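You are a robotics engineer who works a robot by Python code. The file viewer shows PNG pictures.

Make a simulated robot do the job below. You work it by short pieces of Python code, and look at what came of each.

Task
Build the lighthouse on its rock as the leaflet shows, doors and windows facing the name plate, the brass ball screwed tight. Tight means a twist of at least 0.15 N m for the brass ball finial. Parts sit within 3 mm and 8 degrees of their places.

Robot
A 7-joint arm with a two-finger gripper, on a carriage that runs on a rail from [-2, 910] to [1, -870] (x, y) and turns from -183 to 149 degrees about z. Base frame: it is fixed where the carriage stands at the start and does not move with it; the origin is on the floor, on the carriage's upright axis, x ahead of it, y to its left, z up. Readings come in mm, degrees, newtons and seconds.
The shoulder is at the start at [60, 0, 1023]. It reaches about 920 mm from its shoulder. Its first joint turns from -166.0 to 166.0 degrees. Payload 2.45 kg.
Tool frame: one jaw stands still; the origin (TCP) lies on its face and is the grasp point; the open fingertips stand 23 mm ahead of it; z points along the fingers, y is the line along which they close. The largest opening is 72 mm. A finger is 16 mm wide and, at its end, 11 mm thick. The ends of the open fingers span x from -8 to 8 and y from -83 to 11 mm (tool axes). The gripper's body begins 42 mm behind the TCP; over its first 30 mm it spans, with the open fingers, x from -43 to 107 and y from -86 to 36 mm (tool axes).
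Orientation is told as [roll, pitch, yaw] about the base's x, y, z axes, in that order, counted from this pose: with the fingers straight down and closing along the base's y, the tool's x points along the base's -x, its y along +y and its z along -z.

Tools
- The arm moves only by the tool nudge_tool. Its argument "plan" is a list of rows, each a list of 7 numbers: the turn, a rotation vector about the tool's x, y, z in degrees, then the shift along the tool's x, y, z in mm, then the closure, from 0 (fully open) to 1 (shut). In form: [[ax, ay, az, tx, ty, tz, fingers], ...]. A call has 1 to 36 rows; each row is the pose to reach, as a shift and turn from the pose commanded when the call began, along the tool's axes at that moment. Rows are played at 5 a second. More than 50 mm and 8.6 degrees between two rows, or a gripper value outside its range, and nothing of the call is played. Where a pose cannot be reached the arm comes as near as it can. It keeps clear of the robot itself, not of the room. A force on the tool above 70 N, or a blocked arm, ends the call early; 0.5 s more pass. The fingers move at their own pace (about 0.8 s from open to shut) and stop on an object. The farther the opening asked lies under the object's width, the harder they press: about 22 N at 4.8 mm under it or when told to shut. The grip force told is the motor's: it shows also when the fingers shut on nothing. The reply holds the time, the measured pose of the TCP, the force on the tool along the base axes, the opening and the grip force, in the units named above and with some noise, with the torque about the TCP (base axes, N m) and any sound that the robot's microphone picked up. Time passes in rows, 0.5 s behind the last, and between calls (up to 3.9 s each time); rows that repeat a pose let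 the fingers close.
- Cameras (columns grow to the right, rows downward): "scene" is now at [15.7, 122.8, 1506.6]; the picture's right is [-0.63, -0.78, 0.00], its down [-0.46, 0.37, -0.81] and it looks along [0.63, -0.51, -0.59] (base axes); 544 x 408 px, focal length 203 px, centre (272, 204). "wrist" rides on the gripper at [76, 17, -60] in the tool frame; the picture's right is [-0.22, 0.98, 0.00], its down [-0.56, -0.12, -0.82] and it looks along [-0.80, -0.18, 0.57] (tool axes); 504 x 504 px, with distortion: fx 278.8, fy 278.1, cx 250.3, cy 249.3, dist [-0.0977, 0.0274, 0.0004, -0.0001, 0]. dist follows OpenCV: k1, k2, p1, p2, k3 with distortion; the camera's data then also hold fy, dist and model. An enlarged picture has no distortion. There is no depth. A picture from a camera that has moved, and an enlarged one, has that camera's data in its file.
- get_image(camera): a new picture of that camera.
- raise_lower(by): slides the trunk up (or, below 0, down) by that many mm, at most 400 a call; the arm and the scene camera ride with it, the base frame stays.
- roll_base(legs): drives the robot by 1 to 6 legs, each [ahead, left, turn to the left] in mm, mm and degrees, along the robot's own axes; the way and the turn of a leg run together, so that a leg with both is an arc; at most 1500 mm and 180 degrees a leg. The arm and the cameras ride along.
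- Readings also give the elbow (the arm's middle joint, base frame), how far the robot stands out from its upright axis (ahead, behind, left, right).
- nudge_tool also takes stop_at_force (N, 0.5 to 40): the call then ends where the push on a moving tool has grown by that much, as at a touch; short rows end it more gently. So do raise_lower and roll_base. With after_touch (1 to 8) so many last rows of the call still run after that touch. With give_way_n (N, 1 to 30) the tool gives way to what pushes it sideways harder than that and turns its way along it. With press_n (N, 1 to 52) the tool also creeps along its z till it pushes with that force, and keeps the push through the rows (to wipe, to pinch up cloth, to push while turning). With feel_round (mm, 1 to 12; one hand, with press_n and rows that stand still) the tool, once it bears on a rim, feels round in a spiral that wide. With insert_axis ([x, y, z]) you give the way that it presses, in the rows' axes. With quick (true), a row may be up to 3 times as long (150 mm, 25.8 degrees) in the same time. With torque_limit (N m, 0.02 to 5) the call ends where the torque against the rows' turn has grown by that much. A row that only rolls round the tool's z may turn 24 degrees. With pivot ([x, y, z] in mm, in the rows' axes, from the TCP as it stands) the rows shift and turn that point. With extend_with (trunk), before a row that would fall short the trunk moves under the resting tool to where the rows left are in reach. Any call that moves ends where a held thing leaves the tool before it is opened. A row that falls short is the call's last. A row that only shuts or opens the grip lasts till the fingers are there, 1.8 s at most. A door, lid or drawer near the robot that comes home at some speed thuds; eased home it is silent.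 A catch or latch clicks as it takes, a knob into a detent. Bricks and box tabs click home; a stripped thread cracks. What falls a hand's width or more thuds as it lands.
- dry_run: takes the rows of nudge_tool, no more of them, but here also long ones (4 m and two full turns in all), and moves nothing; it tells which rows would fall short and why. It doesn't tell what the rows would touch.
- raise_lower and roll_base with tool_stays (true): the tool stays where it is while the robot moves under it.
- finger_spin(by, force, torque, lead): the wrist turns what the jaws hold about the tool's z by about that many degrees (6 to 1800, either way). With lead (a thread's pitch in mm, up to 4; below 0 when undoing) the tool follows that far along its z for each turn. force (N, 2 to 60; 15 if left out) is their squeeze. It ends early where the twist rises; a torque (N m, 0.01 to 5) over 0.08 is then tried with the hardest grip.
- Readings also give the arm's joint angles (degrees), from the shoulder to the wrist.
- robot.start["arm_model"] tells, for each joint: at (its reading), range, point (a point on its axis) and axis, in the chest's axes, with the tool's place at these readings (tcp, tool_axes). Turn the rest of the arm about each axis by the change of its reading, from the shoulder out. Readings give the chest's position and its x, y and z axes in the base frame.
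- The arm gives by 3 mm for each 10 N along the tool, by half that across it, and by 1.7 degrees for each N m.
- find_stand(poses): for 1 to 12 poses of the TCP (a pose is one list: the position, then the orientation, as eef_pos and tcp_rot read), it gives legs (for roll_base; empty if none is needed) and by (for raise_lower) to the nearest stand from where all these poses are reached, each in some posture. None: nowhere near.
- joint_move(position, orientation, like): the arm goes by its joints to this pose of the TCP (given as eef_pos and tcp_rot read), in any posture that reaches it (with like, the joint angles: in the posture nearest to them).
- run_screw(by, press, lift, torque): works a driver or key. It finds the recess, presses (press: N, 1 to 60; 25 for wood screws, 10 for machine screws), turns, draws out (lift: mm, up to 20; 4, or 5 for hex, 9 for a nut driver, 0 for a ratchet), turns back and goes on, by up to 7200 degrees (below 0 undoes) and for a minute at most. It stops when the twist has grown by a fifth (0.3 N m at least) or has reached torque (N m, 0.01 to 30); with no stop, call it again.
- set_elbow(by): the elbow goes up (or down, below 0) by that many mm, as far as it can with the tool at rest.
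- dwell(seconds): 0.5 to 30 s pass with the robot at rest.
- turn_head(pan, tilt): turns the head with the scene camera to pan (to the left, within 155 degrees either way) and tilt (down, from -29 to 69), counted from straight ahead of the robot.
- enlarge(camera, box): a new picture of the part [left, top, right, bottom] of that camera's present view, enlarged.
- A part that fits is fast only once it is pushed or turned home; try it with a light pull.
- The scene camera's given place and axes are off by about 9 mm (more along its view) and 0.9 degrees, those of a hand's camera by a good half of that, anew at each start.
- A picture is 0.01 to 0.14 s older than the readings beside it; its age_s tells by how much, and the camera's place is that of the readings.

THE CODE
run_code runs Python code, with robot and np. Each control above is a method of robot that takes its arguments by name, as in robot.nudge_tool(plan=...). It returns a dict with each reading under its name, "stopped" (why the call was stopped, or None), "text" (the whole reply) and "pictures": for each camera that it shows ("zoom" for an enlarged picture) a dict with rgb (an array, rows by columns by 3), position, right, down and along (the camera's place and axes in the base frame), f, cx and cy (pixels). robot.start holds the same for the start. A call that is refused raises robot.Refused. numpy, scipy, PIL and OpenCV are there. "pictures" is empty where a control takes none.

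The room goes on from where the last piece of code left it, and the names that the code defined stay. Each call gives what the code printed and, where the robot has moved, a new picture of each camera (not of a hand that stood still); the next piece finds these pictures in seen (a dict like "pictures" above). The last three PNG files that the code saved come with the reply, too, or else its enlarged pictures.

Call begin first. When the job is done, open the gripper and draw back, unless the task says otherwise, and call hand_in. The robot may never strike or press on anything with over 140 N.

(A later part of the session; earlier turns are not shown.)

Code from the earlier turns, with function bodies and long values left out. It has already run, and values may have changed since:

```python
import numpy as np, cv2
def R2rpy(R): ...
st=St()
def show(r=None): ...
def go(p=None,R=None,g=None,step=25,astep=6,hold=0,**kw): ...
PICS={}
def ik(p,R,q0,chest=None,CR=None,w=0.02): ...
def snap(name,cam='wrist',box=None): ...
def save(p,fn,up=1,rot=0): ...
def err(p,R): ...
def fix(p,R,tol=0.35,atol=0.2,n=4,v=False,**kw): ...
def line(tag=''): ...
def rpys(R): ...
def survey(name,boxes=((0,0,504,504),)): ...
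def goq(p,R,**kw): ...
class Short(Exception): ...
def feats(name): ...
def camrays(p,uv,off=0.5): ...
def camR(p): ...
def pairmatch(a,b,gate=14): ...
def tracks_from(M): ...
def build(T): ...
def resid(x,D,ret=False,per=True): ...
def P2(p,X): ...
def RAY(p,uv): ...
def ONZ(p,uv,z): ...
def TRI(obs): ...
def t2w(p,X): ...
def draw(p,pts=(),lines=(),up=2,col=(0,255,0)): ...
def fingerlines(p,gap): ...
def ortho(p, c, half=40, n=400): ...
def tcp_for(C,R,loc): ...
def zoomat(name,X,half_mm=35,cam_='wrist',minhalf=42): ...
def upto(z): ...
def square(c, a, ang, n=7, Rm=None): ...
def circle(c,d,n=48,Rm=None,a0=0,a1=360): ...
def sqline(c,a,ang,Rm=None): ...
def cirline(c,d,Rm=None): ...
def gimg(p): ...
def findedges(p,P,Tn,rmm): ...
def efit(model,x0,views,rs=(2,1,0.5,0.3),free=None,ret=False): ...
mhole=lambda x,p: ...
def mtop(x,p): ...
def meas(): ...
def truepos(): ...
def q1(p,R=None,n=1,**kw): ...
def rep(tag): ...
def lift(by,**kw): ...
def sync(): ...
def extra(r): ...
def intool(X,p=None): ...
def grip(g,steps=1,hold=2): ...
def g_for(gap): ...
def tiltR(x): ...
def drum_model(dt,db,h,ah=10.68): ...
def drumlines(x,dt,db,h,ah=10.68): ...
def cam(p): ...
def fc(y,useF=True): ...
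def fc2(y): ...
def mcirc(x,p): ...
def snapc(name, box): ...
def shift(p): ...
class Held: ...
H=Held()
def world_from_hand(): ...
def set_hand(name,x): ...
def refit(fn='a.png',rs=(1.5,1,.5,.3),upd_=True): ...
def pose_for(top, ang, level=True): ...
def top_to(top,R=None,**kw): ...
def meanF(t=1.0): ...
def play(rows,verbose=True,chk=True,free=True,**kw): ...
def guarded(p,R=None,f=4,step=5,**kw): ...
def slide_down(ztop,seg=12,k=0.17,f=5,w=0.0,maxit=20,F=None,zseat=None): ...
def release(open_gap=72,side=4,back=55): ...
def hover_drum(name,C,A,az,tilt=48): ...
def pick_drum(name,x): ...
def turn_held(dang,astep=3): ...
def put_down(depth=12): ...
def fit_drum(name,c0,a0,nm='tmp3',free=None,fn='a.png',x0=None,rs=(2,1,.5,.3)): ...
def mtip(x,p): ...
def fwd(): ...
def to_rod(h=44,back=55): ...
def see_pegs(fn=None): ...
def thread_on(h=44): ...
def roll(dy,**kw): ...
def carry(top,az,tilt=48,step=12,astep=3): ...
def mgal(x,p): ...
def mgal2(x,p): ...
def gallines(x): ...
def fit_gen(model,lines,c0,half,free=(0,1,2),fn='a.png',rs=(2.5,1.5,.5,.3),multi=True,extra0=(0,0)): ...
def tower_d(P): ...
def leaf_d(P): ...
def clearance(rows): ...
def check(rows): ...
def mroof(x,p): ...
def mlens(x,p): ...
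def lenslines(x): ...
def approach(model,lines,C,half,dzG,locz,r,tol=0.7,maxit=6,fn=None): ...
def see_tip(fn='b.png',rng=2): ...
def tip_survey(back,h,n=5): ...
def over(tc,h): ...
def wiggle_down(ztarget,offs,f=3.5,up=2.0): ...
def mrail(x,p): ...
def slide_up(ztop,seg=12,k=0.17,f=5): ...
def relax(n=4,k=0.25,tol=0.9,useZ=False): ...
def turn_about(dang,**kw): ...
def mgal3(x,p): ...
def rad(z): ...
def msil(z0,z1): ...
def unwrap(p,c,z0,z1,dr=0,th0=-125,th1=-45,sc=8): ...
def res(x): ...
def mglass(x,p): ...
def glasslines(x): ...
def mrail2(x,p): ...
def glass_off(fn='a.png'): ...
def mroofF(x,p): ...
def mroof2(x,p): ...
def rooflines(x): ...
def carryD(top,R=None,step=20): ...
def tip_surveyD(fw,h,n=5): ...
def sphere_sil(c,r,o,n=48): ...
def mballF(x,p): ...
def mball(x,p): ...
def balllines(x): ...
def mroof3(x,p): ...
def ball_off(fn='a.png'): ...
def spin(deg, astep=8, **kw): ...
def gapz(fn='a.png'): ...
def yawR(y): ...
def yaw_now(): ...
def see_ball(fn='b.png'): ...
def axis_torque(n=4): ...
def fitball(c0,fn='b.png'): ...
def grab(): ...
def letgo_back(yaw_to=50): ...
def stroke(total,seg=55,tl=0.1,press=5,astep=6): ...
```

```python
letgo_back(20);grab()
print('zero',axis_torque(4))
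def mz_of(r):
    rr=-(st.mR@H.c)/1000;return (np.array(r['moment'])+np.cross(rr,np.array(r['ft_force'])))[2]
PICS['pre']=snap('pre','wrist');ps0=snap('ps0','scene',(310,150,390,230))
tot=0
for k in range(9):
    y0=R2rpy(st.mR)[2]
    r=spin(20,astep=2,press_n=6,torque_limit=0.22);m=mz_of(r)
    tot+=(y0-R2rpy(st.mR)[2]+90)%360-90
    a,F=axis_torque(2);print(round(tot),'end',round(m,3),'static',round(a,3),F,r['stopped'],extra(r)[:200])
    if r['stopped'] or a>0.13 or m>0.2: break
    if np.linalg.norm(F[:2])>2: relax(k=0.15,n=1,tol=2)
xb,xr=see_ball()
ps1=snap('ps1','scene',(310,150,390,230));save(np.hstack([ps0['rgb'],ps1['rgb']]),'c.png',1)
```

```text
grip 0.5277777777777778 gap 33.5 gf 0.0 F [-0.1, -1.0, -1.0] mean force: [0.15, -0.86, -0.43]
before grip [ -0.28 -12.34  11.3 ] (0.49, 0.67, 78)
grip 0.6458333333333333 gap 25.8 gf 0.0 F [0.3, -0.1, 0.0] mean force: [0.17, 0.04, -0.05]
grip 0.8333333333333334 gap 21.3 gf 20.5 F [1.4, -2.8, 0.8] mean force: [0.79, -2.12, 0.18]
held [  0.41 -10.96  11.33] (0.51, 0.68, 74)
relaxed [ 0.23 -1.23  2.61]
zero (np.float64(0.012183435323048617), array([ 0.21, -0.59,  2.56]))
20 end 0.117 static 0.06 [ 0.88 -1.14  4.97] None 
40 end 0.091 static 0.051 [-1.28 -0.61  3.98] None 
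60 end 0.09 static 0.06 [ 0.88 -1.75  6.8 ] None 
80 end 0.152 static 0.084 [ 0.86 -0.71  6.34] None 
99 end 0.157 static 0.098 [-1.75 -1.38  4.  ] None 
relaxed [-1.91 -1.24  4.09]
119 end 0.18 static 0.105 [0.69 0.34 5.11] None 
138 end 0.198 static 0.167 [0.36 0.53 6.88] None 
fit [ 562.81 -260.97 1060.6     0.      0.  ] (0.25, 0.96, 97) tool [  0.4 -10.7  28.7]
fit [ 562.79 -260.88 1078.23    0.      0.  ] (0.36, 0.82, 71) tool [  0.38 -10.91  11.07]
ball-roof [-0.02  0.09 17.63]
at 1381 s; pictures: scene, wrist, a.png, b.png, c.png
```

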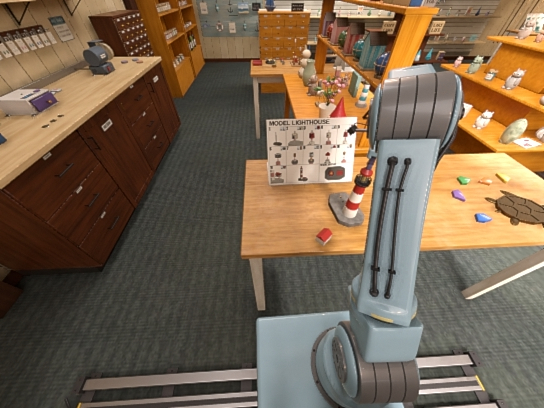

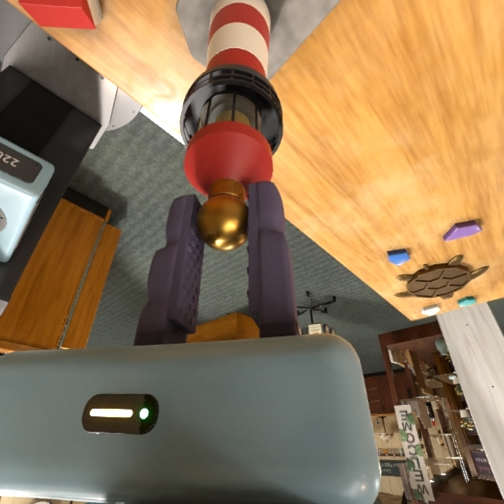

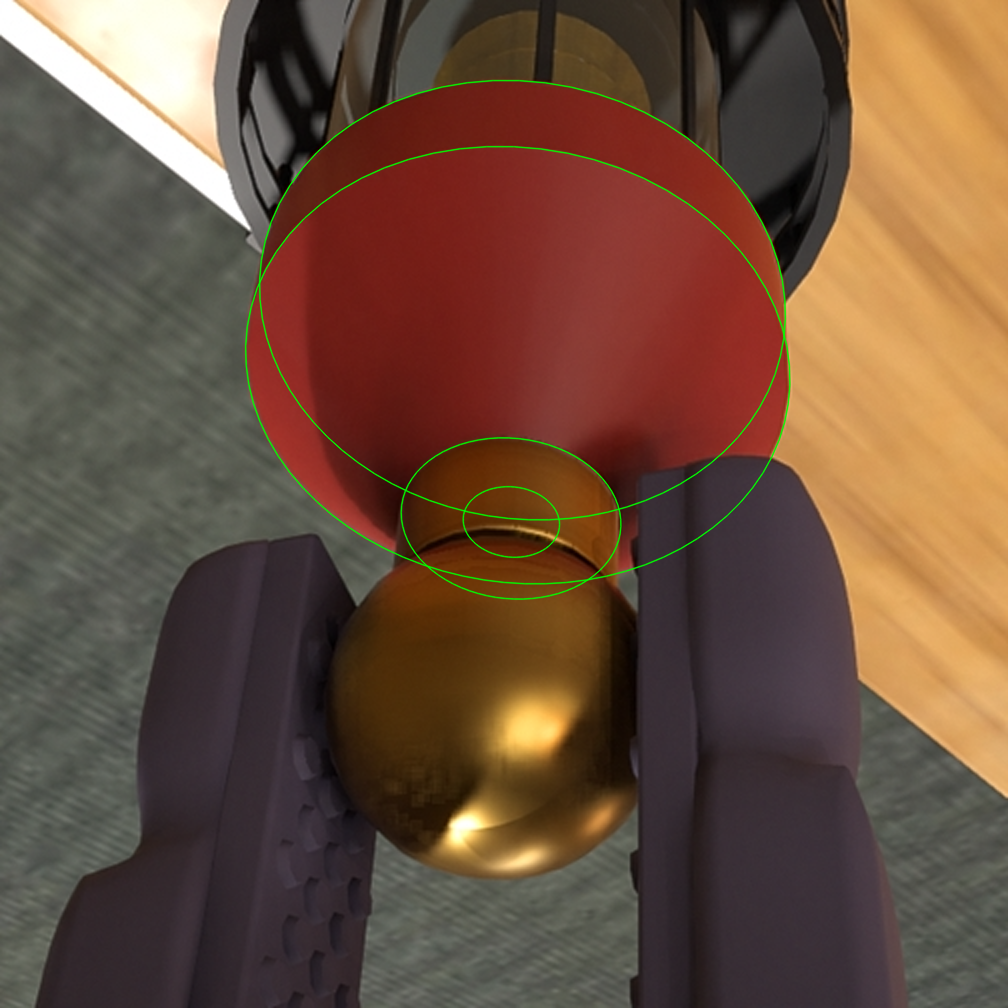

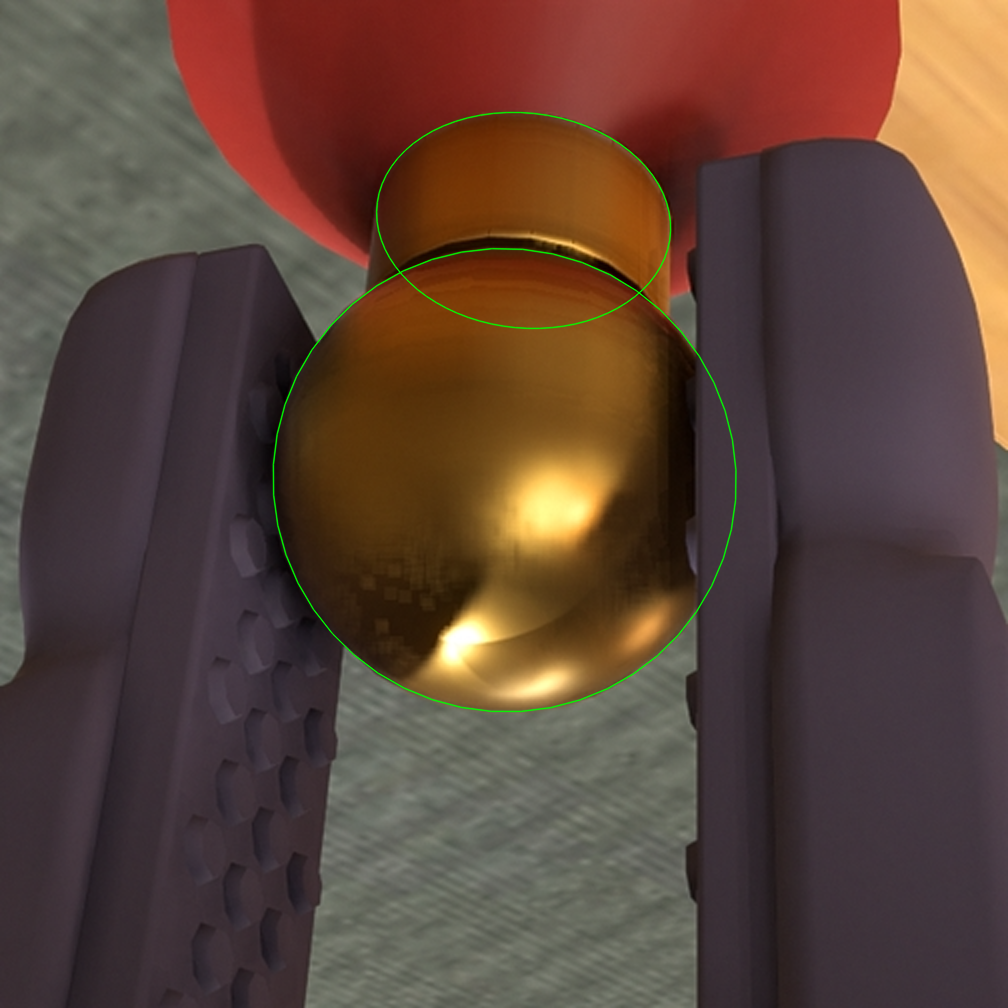

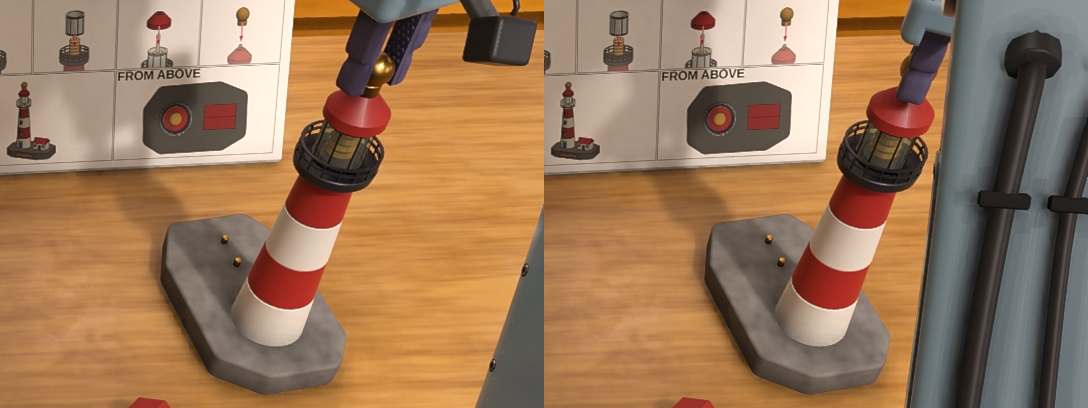

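```python
for k in range(4):
    y0=R2rpy(st.mR)[2]
    r=spin(15,astep=1.5,press_n=5,torque_limit=0.22);m=mz_of(r)
    tot+=(y0-R2rpy(st.mR)[2]+90)%360-90
    a,F=axis_torque(3);print(round(tot),'end',round(m,3),'static',round(a,3),F,r['stopped'],extra(r)[:200],st.last['joint angles'][6])
    if r['stopped'] or a>0.2 or m>0.28: break
    if np.linalg.norm(F[:2])>2: relax(k=0.15,n=1,tol=2)
print(axis_torque(6))
xb,xr=see_ball()
ps1=snap('ps1','scene',(310,150,390,230));save(np.hstack([ps0['rgb'],ps1['rgb']]),'c.png',1)
```

```text
153 end 0.221 static 0.249 [-0.02 -1.03  4.21] None  78.3
(np.float64(0.1891460687332106), array([ 0.05, -0.82,  4.17]))
fit [ 563.12 -259.74 1059.93    0.      0.  ] (0.27, 0.91, 97) tool [  0.87 -10.68  28.  ]
fit [ 563.17 -259.69 1077.87    0.      0.  ] (0.7, 0.66, 70) tool [  0.82 -10.74  10.06]
ball-roof [ 0.06  0.05 17.94]
at 1388 s; pictures: scene, wrist, a.png, b.png, c.png
```

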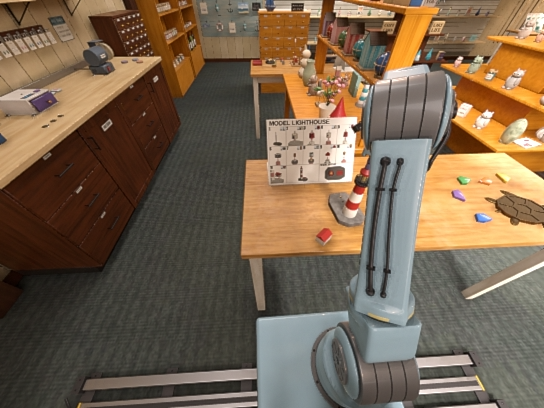

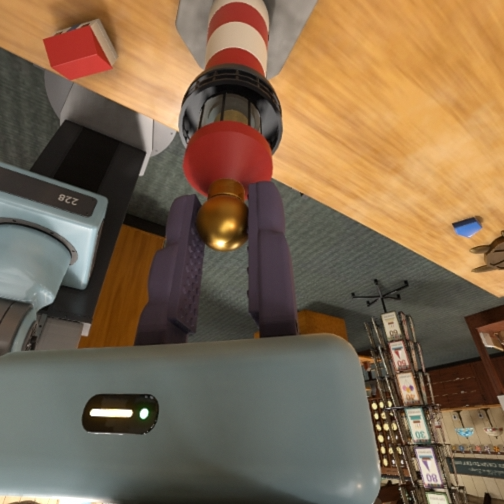

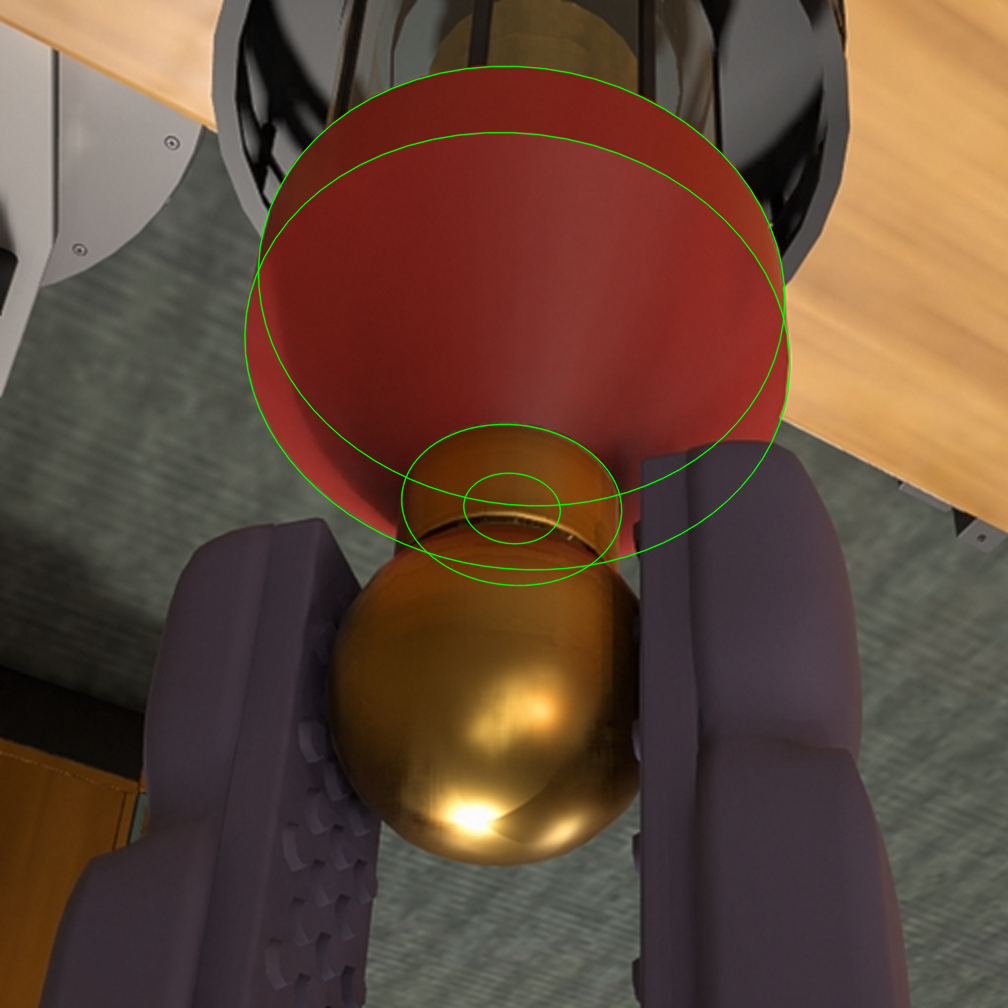

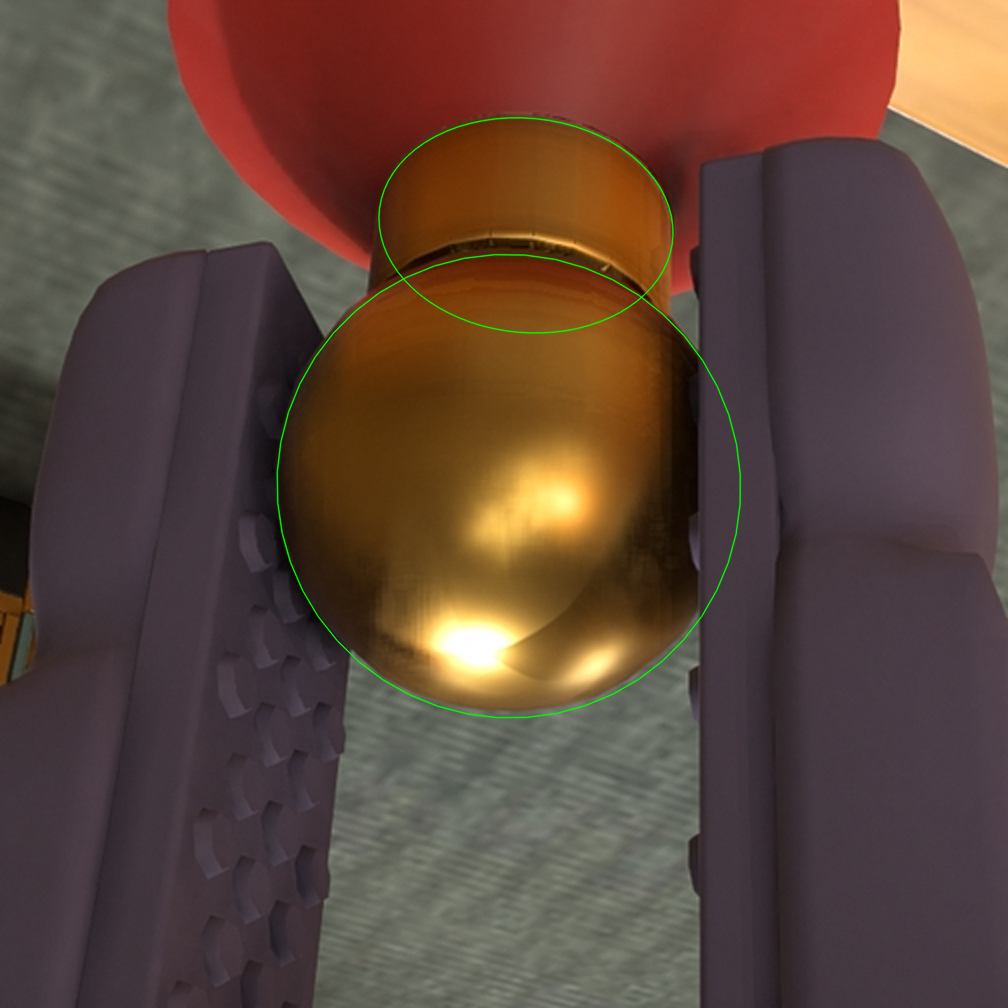

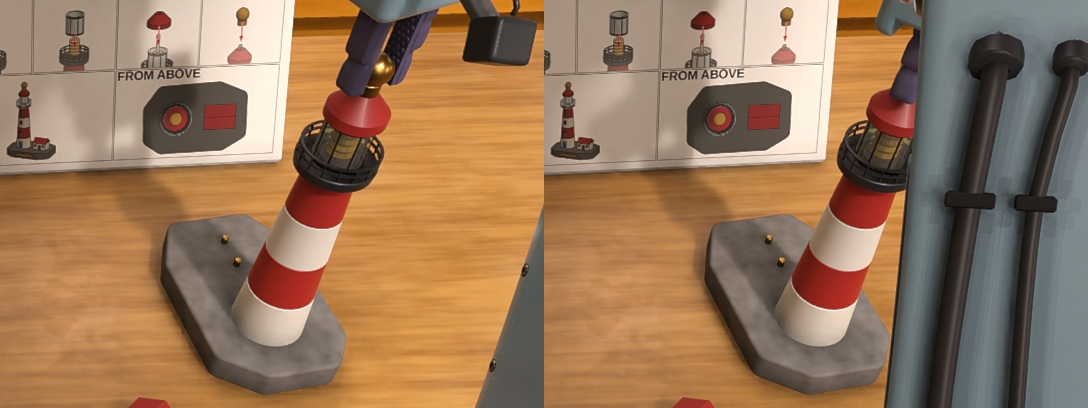

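```python
for k in range(3):
    y0=R2rpy(st.mR)[2]
    r=spin(10,astep=1.5,press_n=6,torque_limit=0.2);m=mz_of(r)
    tot+=(y0-R2rpy(st.mR)[2]+90)%360-90
    a,F=axis_torque(3);print(round(tot),'end',round(m,3),'static',round(a,3),F,r['stopped'],extra(r)[:200],st.last['joint angles'][6])
    if r['stopped'] or (a+m)/2>0.275: break
    if np.linalg.norm(F[:2])>2: relax(k=0.15,n=1,tol=2)
xb,xr=see_ball()
ps1=snap('ps1','scene',(310,150,390,230));save(np.hstack([ps0['rgb'],ps1['rgb']]),'c.png',1)
```

```text
164 end 0.183 static 0.181 [-0.55 -1.19  6.9 ] None  86.9
173 end 0.246 static 0.227 [-0.7   0.92  4.47] None  95.0
183 end 0.192 static 0.164 [-3.49  1.57  6.75] None  103.5
relaxed [-3.13  1.61  6.37]
fit [ 562.22 -261.44 1060.71    0.      0.  ] (0.24, 0.91, 95) tool [  1.07 -10.78  26.36]
fit [ 562.33 -261.34 1078.36    0.      0.  ] (0.5, 0.8, 70) tool [  1.03 -10.82   8.71]
ball-roof [ 0.11  0.1  17.65]
at 1398 s; pictures: scene, wrist, a.png, b.png, c.png
```

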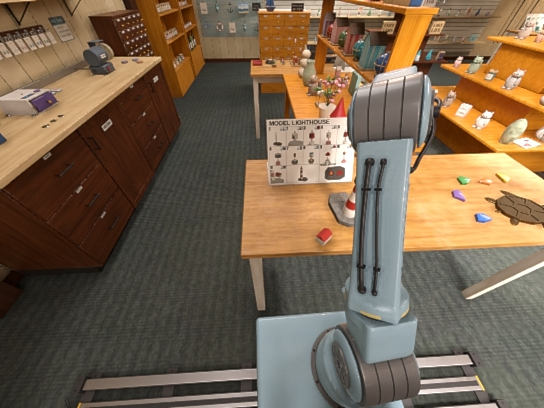

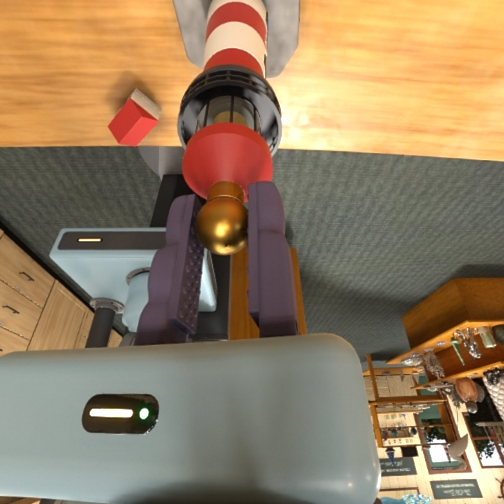

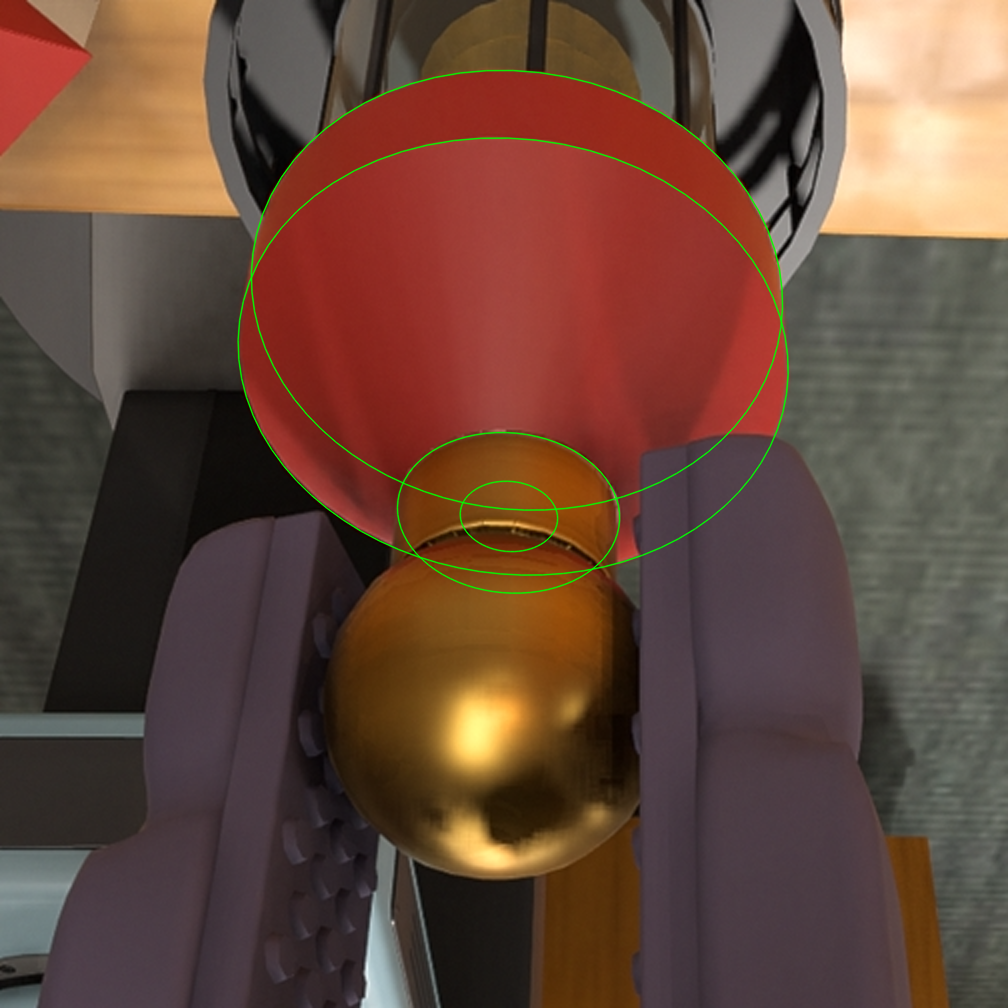

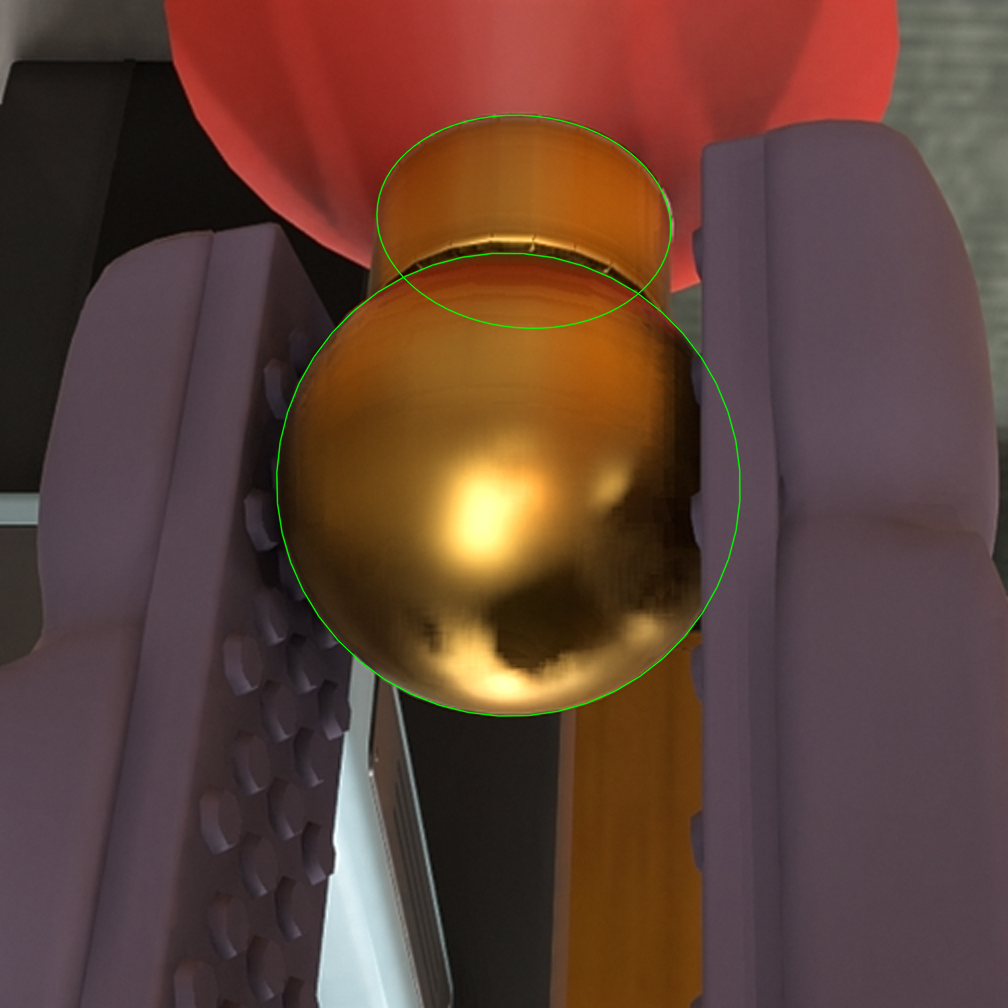

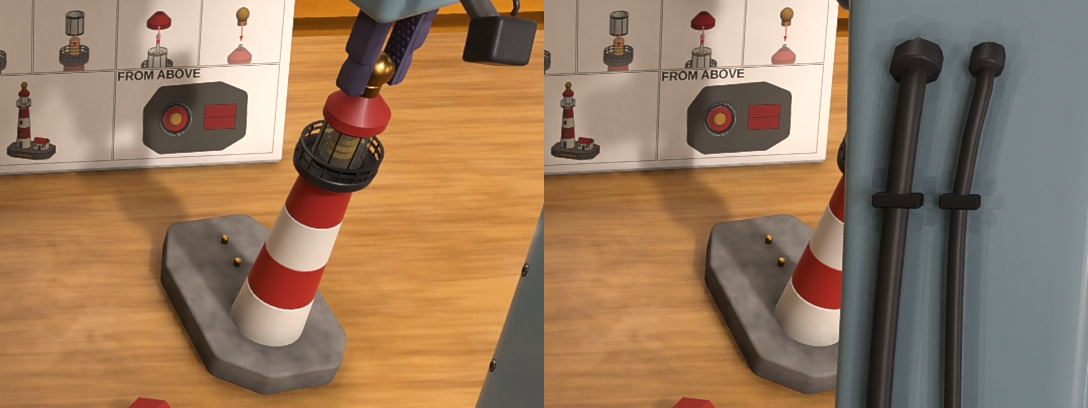

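```python
letgo_back(20);grab()
print('zero',axis_torque(4))
pa=zoomat('na',st.mp+st.mR@H.c-[0,0,9],12)
tot=0
for k in range(4):
    y0=R2rpy(st.mR)[2]
    r=spin(8,astep=2,torque_limit=0.32);m=mz_of(r)
    tot+=(y0-R2rpy(st.mR)[2]+90)%360-90
    a,F=axis_torque(3);print(round(tot),'end',round(m,3),'static',round(a,3),F,r['stopped'],extra(r)[:200])
    if r['stopped'] or (a+m)/2>0.3: break
    if np.linalg.norm(F[:2])>2: relax(k=0.15,n=1,tol=2)
pb=zoomat('nb',st.mp+st.mR@H.c-[0,0,9],12)
save(np.hstack([pa['rgb'],pb['rgb']]),'c.png',1.5)
xb,xr=see_ball()
```

```text
grip 0.5277777777777778 gap 34.6 gf 0.0 F [0.0, -1.5, -0.1] mean force: [0.33, -1.07, -0.25]
before grip [  0.46 -11.77   9.7 ] (0.43, 0.7, 74)
grip 0.6458333333333333 gap 25.3 gf 0.0 F [0.5, -0.1, 0.5] mean force: [-0.35, 0.1, -0.28]
grip 0.8333333333333334 gap 21.4 gf 20.9 F [0.5, -1.5, 0.6] mean force: [0.11, -0.74, 0.19]
held [  0.6  -10.93   9.58] (0.3, 0.75, 73)
relaxed [ 0.24 -1.39  0.35]
zero (np.float64(-0.0016016149329977818), array([ 0.27, -1.23, -0.03]))
7 end 0.185 static 0.173 [ 2.95 -0.76  0.3 ] None 
relaxed [ 3.12 -0.81  0.11]
15 end 0.17 static 0.162 [ 1.37 -2.63  0.2 ] None 
relaxed [ 0.82 -2.65 -0.25]
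23 end 0.237 static 0.175 [ 0.38 -0.48  0.25] None 
30 end 0.22 static 0.216 [-1.96 -0.45  2.53] None 
relaxed [-2.02  0.05  2.4 ]
fit [ 563.39 -260.42 1060.8     0.      0.  ] (0.23, 0.94, 96) tool [  1.2 -10.9  27.3]
fit [ 563.17 -260.29 1078.71    0.      0.  ] (0.42, 0.85, 71) tool [  1.54 -10.97   9.39]
ball-roof [-0.22  0.13 17.91]
at 1427 s; pictures: scene, wrist, c.png, a.png, b.png
```

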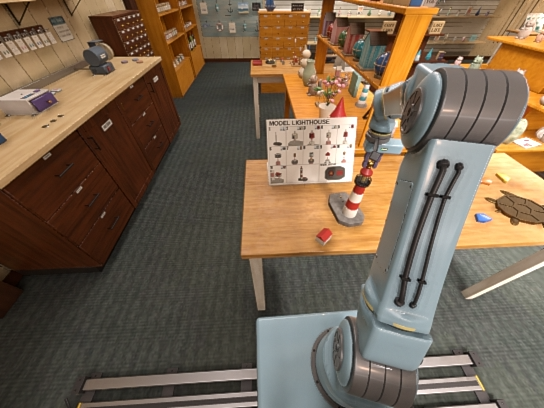

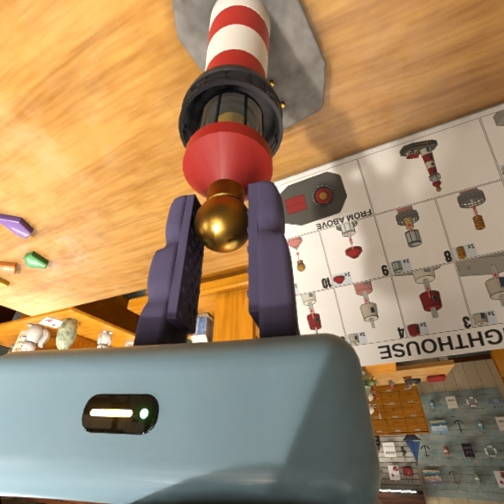

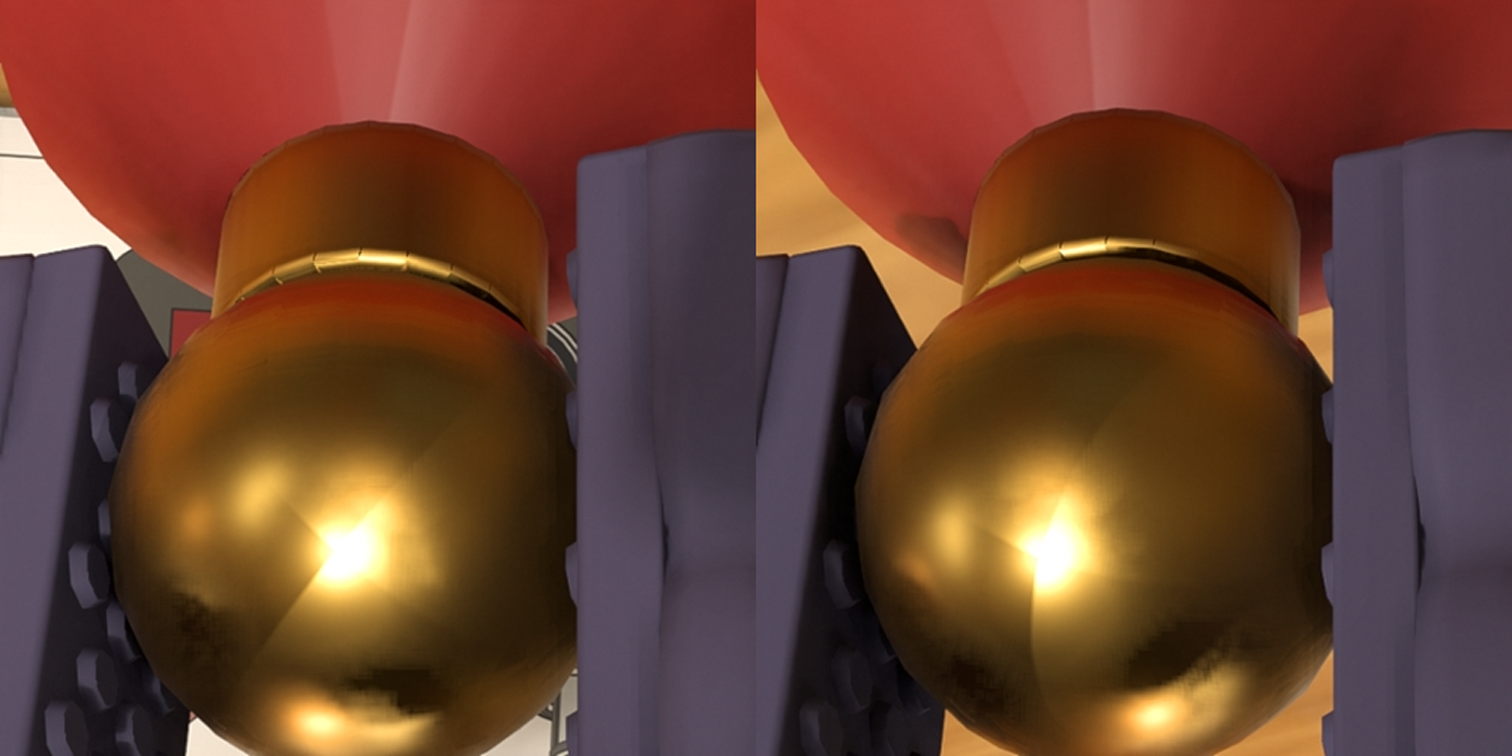

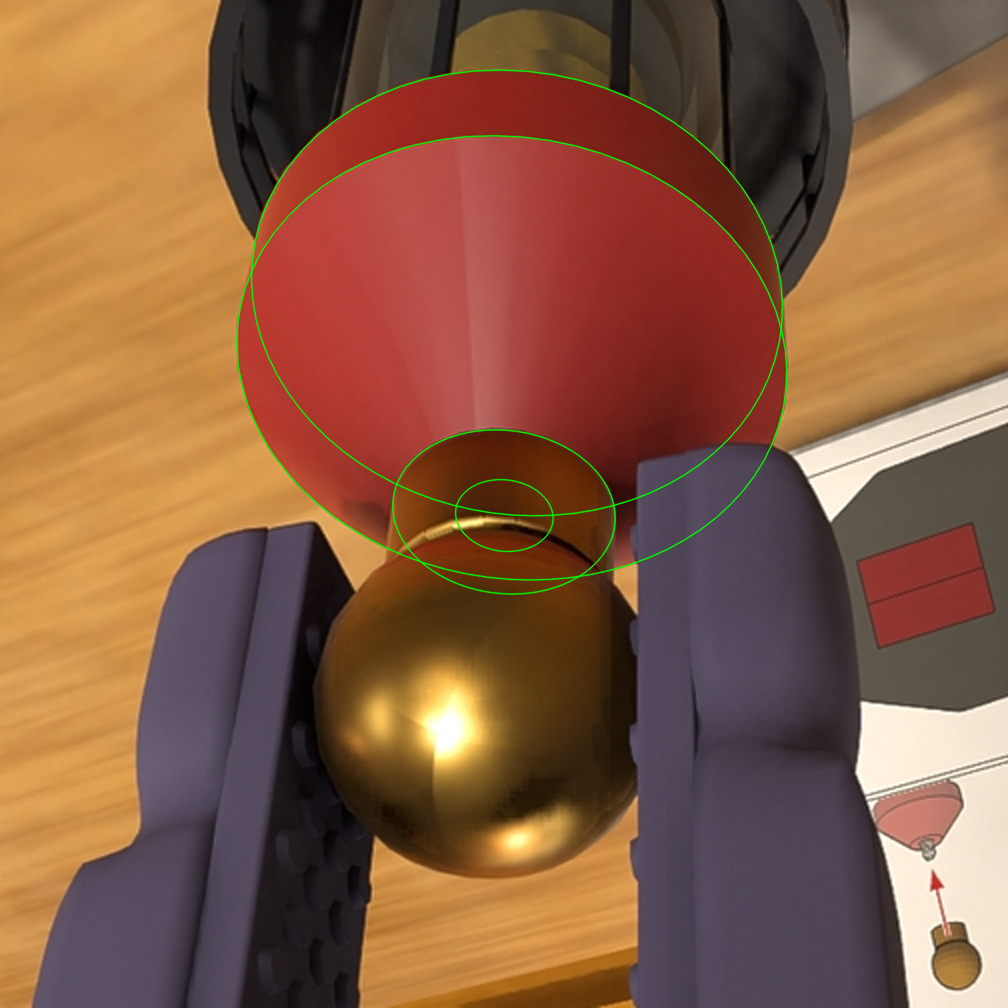

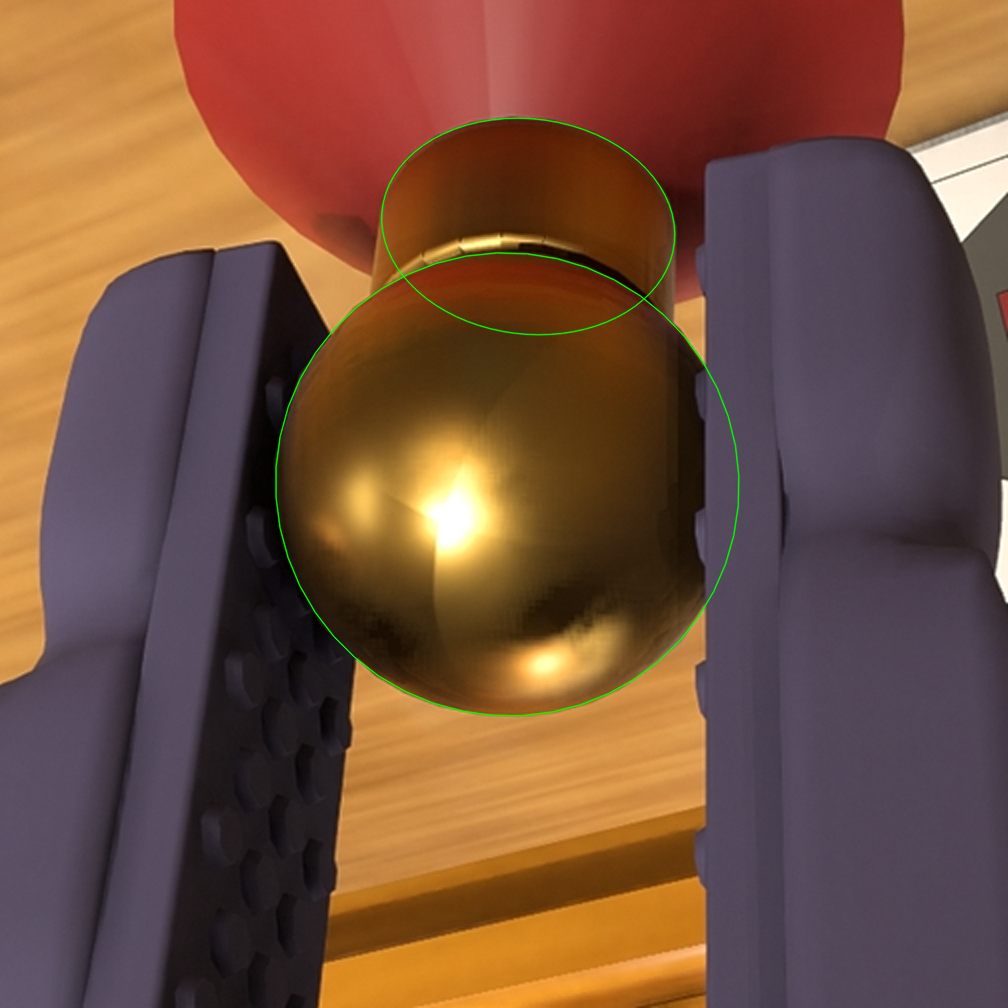

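```python
def ringstrip():
    c,q=fitball(st.mp+st.mR@H.c,None);t=intool(c);H.c=np.array([t[0],-10.95,t[2]])
    p=zoomat('na',c-[0,0,9],12)
    # unwrap the neck in the base frame
    o=cam(p)[0];th=np.radians(np.arange(120,230,1/12));zs=np.arange(-6.5,-11.5,-.05)
    TH,Z=np.meshgrid(th,zs);W=np.stack([c[0]+7.8*np.cos(TH),c[1]+7.8*np.sin(TH),c[2]+Z],-1).reshape(-1,3)
    uv=(P2(p,W)-.5).reshape(*Z.shape,2).astype(np.float32)
    return cv2.remap(p['rgb'],uv[...,0],uv[...,1],cv2.INTER_CUBIC)
S=[ringstrip()]
for k in range(4):
    y0=R2rpy(st.mR)[2]
    r=spin(5,astep=2.5,torque_limit=0.32);m=mz_of(r)
    tot+=(y0-R2rpy(st.mR)[2]+90)%360-90
    a,F=axis_torque(3);print(round(tot,1),'end',round(m,3),'static',round(a,3),F,r['stopped'],extra(r)[:200],H.c)
    S.append(ringstrip())
    if r['stopped'] or (a+m)/2>0.3: break
    if np.linalg.norm(F[:2])>2: relax(k=0.15,n=1,tol=2)
save(np.vstack(S),'c.png',1)
```

```text
35.5 end 0.161 static 0.183 [ 0.17 -0.41  0.05] None  [  1.56 -10.95   9.37]
40.2 end 0.203 static 0.176 [ 1.89 -1.12  0.25] None  [  0.8  -10.95   9.37]
relaxed [ 2.38 -1.29  0.29]
45.1 end 0.228 static 0.216 [-0.18 -0.83  0.2 ] None  [  1.77 -10.95   9.27]
50.3 end 0.207 static 0.173 [ 0.51  2.56 -0.05] None  [  1.27 -10.95   9.29]
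relaxed [ 0.29  2.6  -0.1 ]
at 1437 s; pictures: scene, wrist, c.png
```

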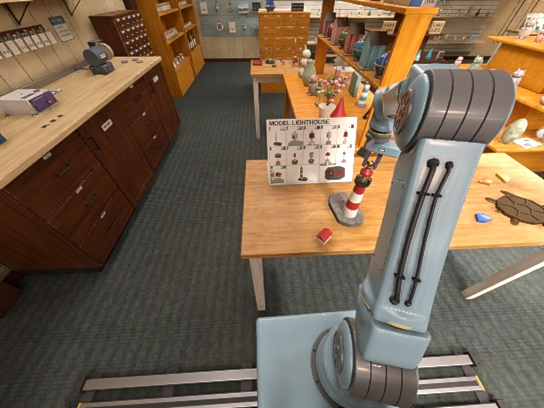

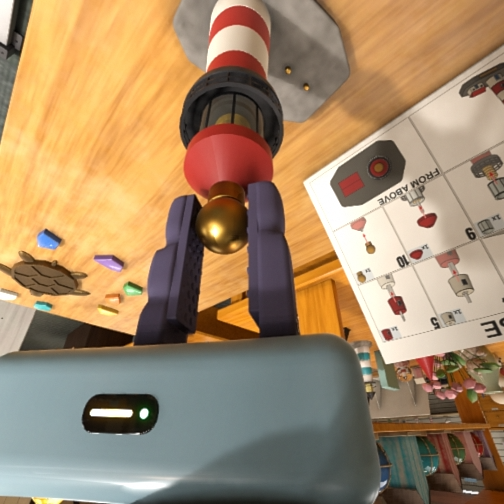

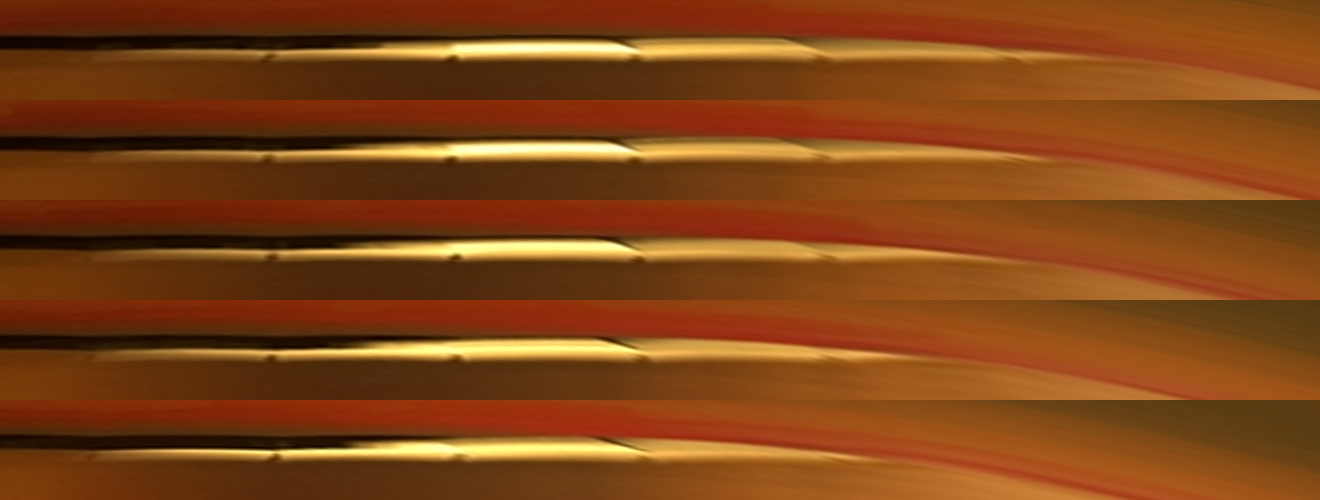

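```python
grip(1.0,steps=1,hold=3)
relax(k=0.15,n=2,tol=1.5)
def ringstrip2():
    c,q=fitball(st.mp+st.mR@H.c,None);t=intool(c);H.c=np.array([t[0],-10.95,t[2]])
    p=zoomat('na',c-[0,0,9],12)
    th=np.radians(np.arange(60,210,1/10));zs=np.arange(-6.5,-11.5,-.05)
    TH,Z=np.meshgrid(th,zs);W=np.stack([c[0]+7.8*np.cos(TH),c[1]+7.8*np.sin(TH),c[2]+Z],-1).reshape(-1,3)
    uv=(P2(p,W)-.5).reshape(*Z.shape,2).astype(np.float32)
    return cv2.remap(p['rgb'],uv[...,0],uv[...,1],cv2.INTER_CUBIC)
S=[ringstrip2()]
for k in range(2):
    y0=R2rpy(st.mR)[2]
    r=spin(22,astep=7.5,torque_limit=0.35);m=mz_of(r)
    tot+=(y0-R2rpy(st.mR)[2]+90)%360-90
    a,F=axis_torque(3);print(round(tot,1),'end',round(m,3),'static',round(a,3),F,r['stopped'],extra(r)[:200],H.c,r['grasp_force'])
    S.append(ringstrip2())
    if r['stopped'] or (a+m)/2>0.3: break
    if np.linalg.norm(F[:2])>2: relax(k=0.15,n=1,tol=2)
save(np.vstack(S),'c.png',1)
```

```text
grip 1.0 gap 21.4 gf 20.7 F [0.8, 0.3, -0.2] mean force: [0.48, 0.68, -0.07]
relaxed [ 0.47  0.   -0.12]
72.0 end 0.214 static 0.12 [-0.48 -2.51 -0.07] None  [  0.55 -10.95   9.24] 21.3
relaxed [-0.11 -2.77  0.1 ]
94.2 end 0.19 static 0.145 [-2.85  0.49 -0.  ] None  [  1.52 -10.95   9.29] 21.3
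relaxed [-2.8   0.73  0.17]
at 1446 s; pictures: scene, wrist, c.png
```

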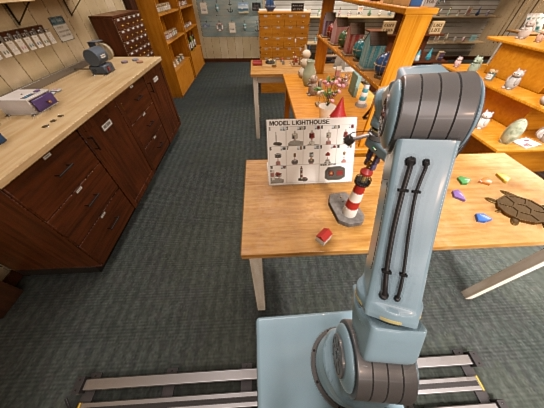

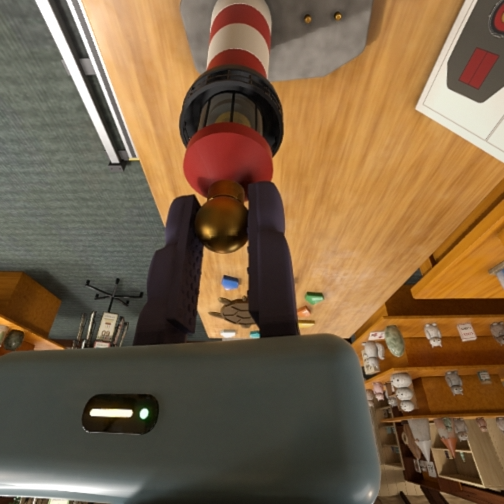

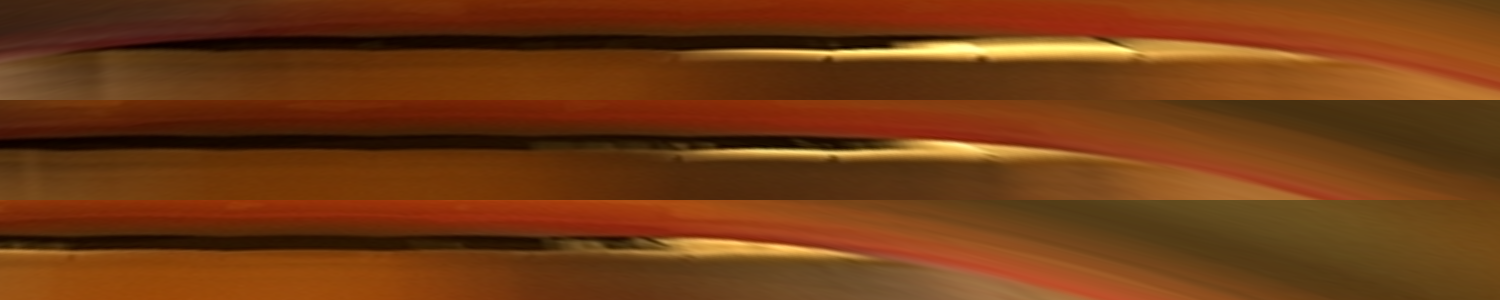

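```python
relax(k=0.2,n=3,tol=1.2)
grip(g_for(36),steps=3,hold=3);sync()
guarded(st.p+st.R@[0,5,0],f=4,step=2)
guarded(st.p+[0,0,60],f=4,step=5)
show()
TOWTOP=1092
xr=fit_gen(mroof3,rooflines,np.array([563,-260.5,1060.2]),40,rs=(2,1,.6,.3),fn='a.png')
p=snap('lf','scene',(262,112,362,188));save(p,'b.png',2)
```

```text
relaxed [ 0.09 -0.13  1.98]
grip 0.5 gap 35.8 gf 0.1 F [2.6, 1.6, 0.0] mean force: [2.07, 0.75, 1.03]
t 1451.4 pos [576.7, -256.7, 1148.0] rot [-0.3, -0.2, -76.6] F [0.2, 0.2, 0.0] M [-0.02, 0.01, 0.0] gap 35.8 gf 0.1 stopped None
   q [8.4, 28.3, -17.7, 76.1, -19.1, 91.8, 24.7] elbow [282.7, -125.8, 1364.9]
fit [ 561.45 -259.1  1060.94    0.      0.  ] (0.25, 0.94, 100) tool [  1.51 -14.94  87.13]
at 1451 s; pictures: scene, wrist, a.png, b.png
```

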